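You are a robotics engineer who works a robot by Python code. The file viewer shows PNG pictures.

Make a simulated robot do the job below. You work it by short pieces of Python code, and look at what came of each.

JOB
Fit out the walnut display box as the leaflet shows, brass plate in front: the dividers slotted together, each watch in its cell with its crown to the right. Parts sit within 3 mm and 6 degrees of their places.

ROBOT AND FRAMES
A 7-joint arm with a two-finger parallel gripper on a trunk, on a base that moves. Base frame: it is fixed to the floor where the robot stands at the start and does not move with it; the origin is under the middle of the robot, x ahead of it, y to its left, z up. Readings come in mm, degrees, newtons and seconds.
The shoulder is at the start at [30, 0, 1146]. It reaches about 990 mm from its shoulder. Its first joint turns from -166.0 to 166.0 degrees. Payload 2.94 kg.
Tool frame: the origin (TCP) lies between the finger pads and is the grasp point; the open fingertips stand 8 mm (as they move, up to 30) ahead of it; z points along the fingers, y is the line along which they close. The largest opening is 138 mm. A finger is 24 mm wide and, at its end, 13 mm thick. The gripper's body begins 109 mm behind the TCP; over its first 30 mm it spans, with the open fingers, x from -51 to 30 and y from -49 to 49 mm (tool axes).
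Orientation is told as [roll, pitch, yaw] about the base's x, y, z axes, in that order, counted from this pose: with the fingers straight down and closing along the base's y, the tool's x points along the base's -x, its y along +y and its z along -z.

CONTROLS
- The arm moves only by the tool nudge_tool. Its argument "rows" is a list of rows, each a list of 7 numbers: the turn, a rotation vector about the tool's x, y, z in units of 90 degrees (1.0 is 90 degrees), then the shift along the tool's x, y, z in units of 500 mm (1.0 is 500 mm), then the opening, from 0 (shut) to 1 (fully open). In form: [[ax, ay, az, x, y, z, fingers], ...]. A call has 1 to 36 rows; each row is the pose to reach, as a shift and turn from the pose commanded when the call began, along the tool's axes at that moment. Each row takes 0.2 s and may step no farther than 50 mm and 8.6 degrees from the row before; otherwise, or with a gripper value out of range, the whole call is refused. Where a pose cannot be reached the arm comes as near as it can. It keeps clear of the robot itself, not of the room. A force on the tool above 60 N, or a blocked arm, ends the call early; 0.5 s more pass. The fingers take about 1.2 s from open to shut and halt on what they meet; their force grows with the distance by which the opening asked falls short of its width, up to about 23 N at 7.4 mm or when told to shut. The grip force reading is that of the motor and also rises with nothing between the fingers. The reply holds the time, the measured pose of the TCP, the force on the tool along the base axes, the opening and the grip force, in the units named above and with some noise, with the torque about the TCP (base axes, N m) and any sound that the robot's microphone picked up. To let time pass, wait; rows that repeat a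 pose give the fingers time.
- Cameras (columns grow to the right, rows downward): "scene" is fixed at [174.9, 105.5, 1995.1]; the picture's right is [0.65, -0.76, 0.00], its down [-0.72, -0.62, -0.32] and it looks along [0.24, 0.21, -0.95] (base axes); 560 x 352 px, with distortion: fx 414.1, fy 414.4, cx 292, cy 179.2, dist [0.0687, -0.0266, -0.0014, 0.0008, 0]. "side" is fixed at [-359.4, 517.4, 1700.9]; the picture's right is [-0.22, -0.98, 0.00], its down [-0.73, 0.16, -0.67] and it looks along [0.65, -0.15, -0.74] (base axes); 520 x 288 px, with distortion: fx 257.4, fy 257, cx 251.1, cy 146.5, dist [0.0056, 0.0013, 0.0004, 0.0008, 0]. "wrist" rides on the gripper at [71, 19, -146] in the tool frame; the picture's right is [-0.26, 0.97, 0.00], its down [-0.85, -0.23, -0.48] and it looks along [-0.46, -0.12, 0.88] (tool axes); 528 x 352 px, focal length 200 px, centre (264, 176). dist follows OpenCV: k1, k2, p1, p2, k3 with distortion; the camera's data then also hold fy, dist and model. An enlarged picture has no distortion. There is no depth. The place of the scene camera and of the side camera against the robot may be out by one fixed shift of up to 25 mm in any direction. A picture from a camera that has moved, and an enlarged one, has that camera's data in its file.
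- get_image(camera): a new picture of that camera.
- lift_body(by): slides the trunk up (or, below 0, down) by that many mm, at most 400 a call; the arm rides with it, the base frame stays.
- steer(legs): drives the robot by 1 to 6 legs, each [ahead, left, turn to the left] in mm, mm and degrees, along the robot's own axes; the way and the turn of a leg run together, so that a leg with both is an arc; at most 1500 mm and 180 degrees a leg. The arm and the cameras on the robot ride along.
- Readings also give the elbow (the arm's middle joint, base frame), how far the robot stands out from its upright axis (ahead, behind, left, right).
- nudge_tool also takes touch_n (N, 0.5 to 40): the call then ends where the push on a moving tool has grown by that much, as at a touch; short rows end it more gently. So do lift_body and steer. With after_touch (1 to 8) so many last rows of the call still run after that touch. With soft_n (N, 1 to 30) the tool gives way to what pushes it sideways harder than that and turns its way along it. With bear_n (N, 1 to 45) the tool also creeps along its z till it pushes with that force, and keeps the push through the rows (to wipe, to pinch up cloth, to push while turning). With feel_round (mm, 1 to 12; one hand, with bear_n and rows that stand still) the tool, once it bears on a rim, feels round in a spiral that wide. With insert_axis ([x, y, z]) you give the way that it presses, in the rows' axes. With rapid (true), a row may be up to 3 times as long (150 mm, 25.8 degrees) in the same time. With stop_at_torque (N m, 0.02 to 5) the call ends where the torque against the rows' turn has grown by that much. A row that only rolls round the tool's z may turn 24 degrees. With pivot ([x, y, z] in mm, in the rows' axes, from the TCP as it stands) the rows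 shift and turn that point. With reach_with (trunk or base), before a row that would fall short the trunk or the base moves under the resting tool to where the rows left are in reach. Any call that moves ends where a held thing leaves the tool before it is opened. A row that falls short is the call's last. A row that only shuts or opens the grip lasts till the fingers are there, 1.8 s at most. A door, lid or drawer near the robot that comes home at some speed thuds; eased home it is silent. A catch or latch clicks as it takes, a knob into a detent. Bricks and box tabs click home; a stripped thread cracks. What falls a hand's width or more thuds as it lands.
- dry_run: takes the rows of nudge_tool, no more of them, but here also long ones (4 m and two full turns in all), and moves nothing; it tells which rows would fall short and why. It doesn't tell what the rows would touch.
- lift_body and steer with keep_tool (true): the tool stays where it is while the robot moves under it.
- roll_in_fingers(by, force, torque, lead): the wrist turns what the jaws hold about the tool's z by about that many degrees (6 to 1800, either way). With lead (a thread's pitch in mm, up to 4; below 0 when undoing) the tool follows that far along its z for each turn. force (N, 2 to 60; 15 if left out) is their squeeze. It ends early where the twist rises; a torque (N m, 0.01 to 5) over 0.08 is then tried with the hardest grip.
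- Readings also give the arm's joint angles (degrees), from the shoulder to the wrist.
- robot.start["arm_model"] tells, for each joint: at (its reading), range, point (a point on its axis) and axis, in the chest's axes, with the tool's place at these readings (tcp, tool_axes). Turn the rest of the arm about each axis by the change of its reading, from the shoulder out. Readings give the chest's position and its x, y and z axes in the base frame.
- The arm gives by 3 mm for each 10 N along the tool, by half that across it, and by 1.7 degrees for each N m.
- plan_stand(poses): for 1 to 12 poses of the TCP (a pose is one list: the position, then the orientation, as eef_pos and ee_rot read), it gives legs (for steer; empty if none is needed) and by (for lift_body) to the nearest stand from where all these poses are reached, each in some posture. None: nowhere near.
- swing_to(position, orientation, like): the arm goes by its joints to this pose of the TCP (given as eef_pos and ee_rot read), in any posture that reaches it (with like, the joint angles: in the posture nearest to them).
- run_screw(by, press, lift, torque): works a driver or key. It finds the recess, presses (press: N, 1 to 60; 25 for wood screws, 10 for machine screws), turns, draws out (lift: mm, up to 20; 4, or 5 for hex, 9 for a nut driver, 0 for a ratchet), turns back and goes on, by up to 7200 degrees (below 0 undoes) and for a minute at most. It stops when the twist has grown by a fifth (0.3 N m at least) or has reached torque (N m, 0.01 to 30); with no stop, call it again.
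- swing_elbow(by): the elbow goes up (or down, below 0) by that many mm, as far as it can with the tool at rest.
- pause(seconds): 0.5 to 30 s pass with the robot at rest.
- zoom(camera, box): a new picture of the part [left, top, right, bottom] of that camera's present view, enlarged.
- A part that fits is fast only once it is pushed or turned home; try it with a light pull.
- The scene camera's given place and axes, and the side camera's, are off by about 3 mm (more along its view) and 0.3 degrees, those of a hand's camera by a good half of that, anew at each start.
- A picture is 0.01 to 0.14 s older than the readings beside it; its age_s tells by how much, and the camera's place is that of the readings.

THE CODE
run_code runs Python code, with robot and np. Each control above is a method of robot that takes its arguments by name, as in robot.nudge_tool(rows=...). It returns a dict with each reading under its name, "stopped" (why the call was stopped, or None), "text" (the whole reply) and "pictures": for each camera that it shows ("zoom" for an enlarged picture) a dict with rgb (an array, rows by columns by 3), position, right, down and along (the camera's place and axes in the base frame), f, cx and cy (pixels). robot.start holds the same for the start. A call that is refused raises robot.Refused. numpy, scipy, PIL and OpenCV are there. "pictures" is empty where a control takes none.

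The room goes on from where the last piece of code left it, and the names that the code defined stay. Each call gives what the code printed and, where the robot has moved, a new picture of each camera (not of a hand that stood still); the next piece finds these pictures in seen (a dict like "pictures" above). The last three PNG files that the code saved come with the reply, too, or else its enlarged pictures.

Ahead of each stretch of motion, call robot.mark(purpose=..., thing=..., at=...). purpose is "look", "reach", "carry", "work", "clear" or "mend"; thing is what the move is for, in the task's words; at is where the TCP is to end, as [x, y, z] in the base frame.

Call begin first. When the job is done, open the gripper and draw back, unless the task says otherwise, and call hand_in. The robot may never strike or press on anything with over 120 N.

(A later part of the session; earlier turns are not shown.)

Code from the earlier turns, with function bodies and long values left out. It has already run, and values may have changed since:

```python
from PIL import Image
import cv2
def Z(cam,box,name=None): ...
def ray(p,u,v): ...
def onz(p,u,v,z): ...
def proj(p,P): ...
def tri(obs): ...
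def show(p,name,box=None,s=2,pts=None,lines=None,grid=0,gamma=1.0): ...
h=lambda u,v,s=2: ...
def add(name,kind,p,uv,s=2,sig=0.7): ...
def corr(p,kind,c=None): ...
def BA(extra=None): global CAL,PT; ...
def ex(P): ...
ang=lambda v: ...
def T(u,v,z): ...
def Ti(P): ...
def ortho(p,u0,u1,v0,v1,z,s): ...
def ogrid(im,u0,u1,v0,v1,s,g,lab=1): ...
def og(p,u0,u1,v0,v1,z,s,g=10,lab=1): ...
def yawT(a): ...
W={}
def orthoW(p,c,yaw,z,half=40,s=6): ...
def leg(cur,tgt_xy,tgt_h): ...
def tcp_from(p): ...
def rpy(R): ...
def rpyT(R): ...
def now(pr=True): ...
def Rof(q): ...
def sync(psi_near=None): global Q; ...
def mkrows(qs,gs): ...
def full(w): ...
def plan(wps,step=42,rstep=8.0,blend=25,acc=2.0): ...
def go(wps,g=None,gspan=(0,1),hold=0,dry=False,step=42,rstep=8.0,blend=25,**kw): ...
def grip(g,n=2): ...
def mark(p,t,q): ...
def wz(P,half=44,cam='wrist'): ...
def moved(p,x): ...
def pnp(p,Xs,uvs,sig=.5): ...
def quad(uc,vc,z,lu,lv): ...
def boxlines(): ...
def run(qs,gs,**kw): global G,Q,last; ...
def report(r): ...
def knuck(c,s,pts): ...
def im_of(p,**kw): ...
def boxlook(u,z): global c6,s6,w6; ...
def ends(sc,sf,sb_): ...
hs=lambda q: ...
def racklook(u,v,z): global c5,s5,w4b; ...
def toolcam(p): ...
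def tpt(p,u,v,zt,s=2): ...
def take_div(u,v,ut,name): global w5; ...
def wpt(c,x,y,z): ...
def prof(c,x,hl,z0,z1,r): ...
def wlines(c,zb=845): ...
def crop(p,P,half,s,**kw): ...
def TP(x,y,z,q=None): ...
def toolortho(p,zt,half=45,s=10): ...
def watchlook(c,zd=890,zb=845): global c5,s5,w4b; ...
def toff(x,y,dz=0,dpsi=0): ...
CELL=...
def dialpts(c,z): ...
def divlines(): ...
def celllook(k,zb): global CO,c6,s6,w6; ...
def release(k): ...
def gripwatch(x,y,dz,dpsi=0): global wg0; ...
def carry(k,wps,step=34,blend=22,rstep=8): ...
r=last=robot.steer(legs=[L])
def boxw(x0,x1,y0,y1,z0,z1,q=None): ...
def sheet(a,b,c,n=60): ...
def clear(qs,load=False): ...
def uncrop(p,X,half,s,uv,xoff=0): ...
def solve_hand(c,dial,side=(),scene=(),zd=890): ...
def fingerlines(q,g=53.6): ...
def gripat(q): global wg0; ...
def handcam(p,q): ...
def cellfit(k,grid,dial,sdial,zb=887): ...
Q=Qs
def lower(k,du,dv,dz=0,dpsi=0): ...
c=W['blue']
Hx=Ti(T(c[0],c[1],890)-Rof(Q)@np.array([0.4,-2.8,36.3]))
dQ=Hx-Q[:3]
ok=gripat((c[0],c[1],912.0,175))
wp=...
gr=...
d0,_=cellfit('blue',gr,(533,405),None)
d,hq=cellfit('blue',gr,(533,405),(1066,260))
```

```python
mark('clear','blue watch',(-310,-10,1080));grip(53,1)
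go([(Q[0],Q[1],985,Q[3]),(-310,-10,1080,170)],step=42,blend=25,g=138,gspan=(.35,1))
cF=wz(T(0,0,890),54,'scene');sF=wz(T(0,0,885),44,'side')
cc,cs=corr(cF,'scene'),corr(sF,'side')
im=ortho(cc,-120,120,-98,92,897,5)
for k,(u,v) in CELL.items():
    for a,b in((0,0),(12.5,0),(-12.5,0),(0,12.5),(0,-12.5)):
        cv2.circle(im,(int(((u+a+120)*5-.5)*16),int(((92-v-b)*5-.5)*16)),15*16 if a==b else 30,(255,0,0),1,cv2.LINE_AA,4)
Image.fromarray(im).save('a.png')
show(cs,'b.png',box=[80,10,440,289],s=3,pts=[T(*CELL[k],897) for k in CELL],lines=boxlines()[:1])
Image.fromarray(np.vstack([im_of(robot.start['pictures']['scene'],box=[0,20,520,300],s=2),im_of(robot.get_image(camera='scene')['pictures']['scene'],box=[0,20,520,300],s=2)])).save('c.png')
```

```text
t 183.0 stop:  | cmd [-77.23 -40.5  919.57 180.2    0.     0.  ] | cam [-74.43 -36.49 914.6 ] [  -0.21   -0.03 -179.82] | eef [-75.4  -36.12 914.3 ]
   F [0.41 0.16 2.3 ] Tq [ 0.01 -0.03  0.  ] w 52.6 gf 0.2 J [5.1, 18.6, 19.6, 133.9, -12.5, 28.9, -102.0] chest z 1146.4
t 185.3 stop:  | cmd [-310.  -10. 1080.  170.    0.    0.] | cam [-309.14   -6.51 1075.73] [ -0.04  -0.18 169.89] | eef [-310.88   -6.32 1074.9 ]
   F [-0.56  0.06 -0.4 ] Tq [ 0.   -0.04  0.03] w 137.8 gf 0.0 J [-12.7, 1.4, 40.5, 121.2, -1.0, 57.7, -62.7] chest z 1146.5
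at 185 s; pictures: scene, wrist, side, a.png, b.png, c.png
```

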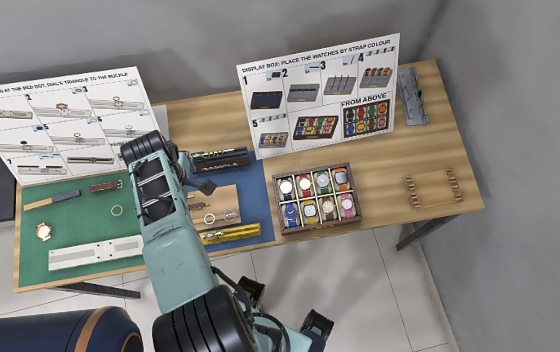

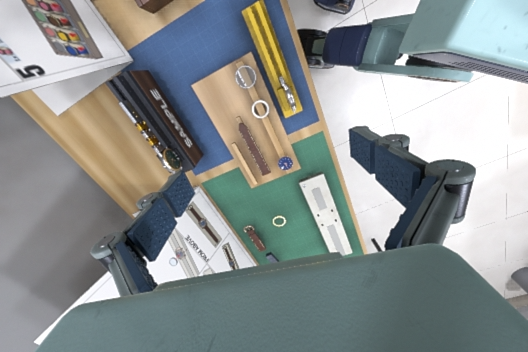

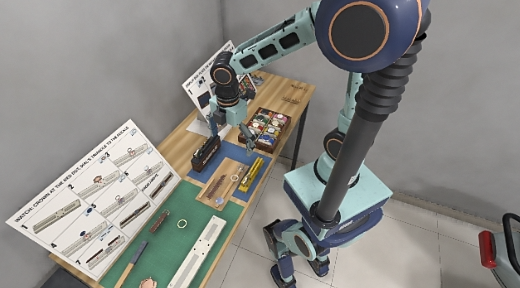

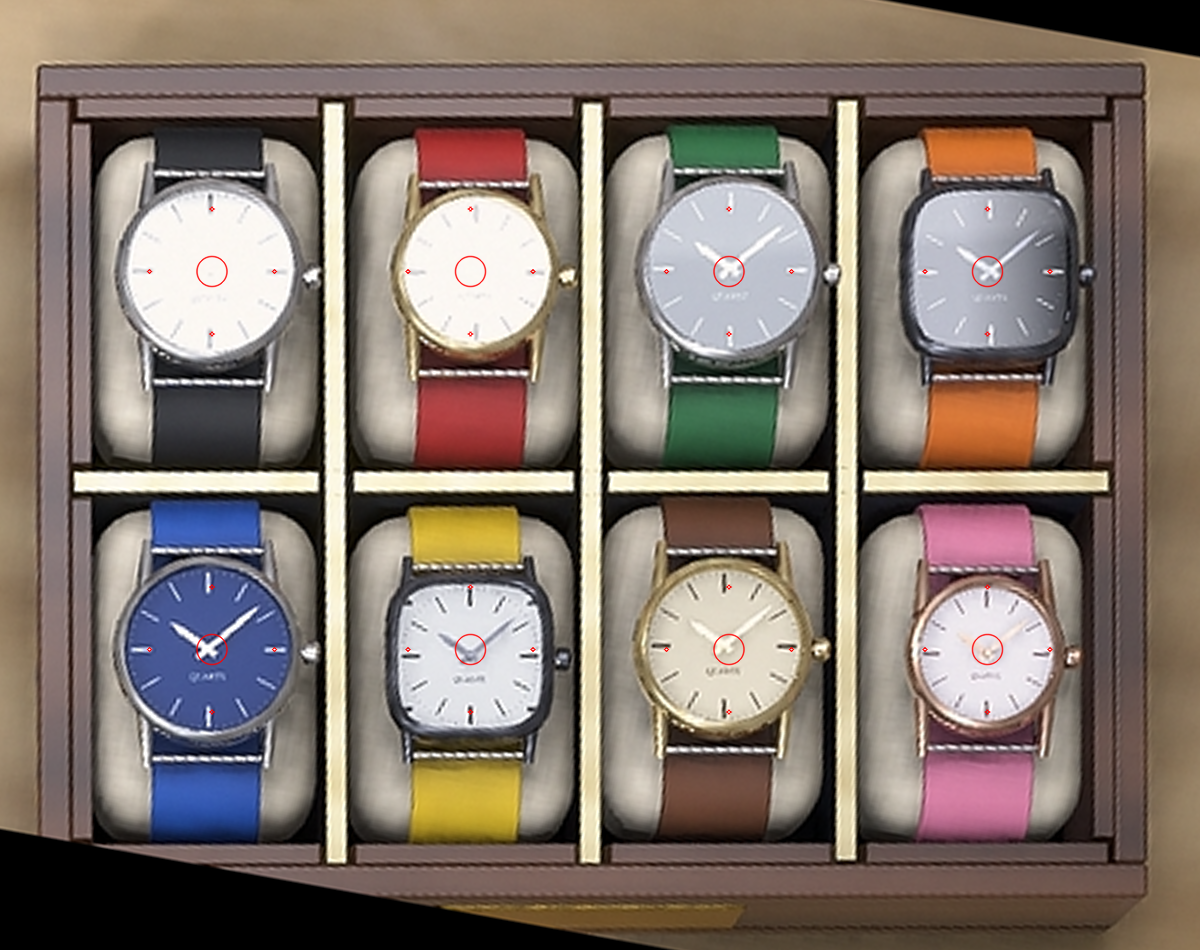

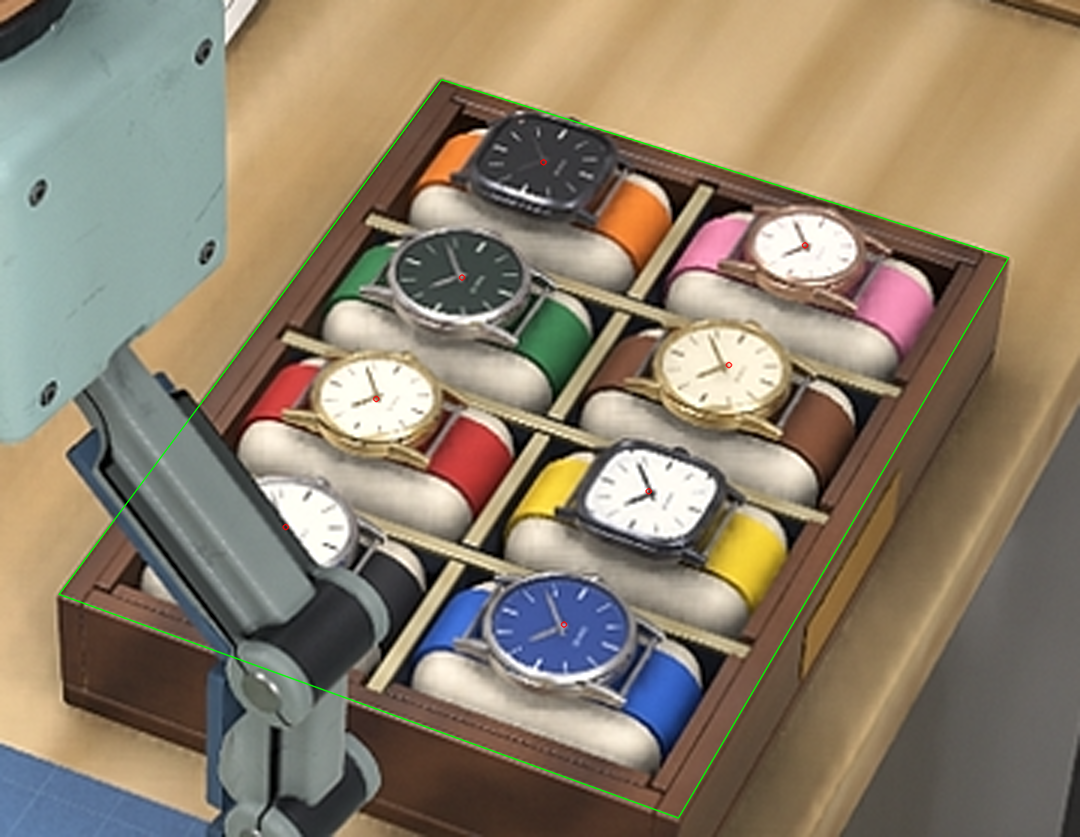

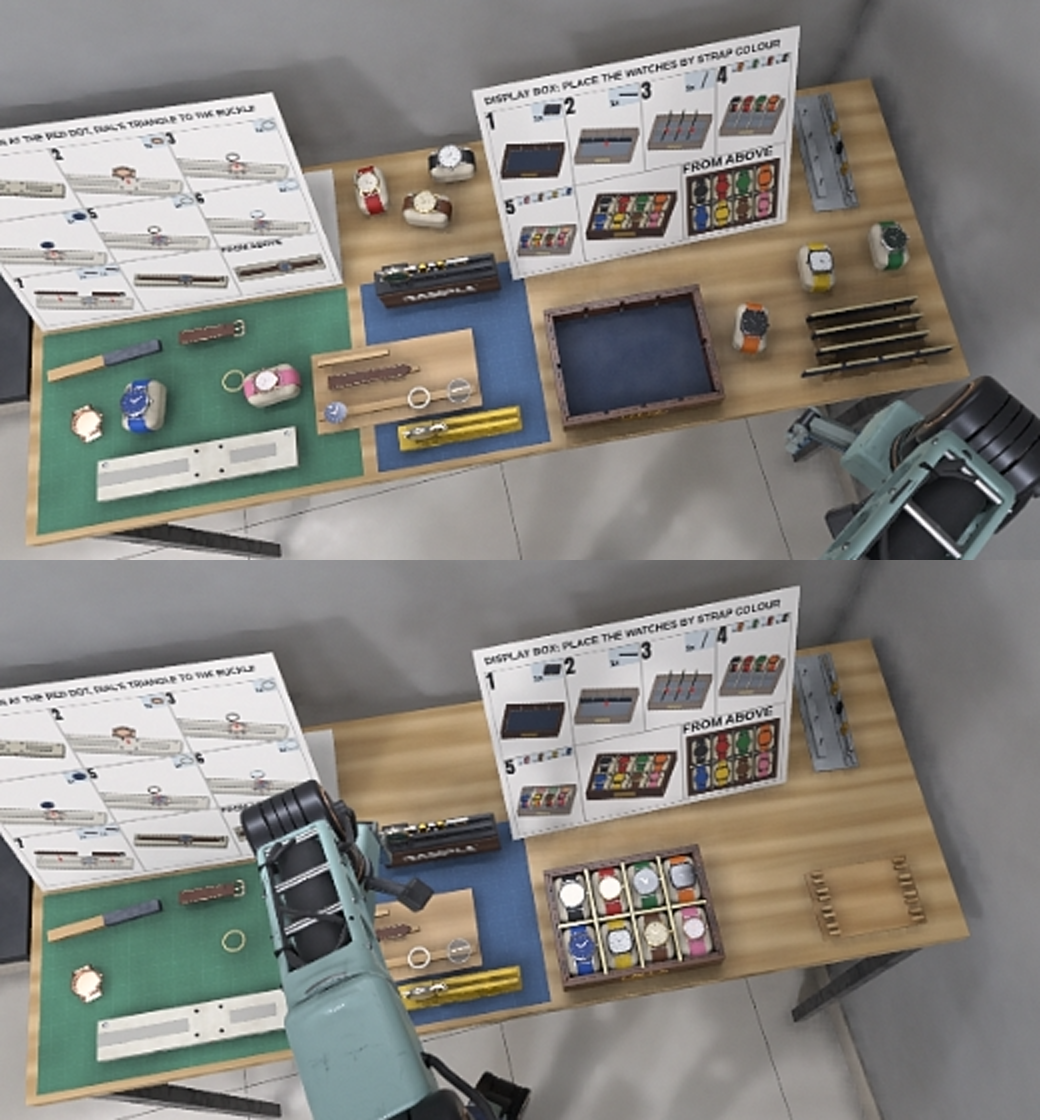

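Request:
hand_in()

```text
Handed in.
```

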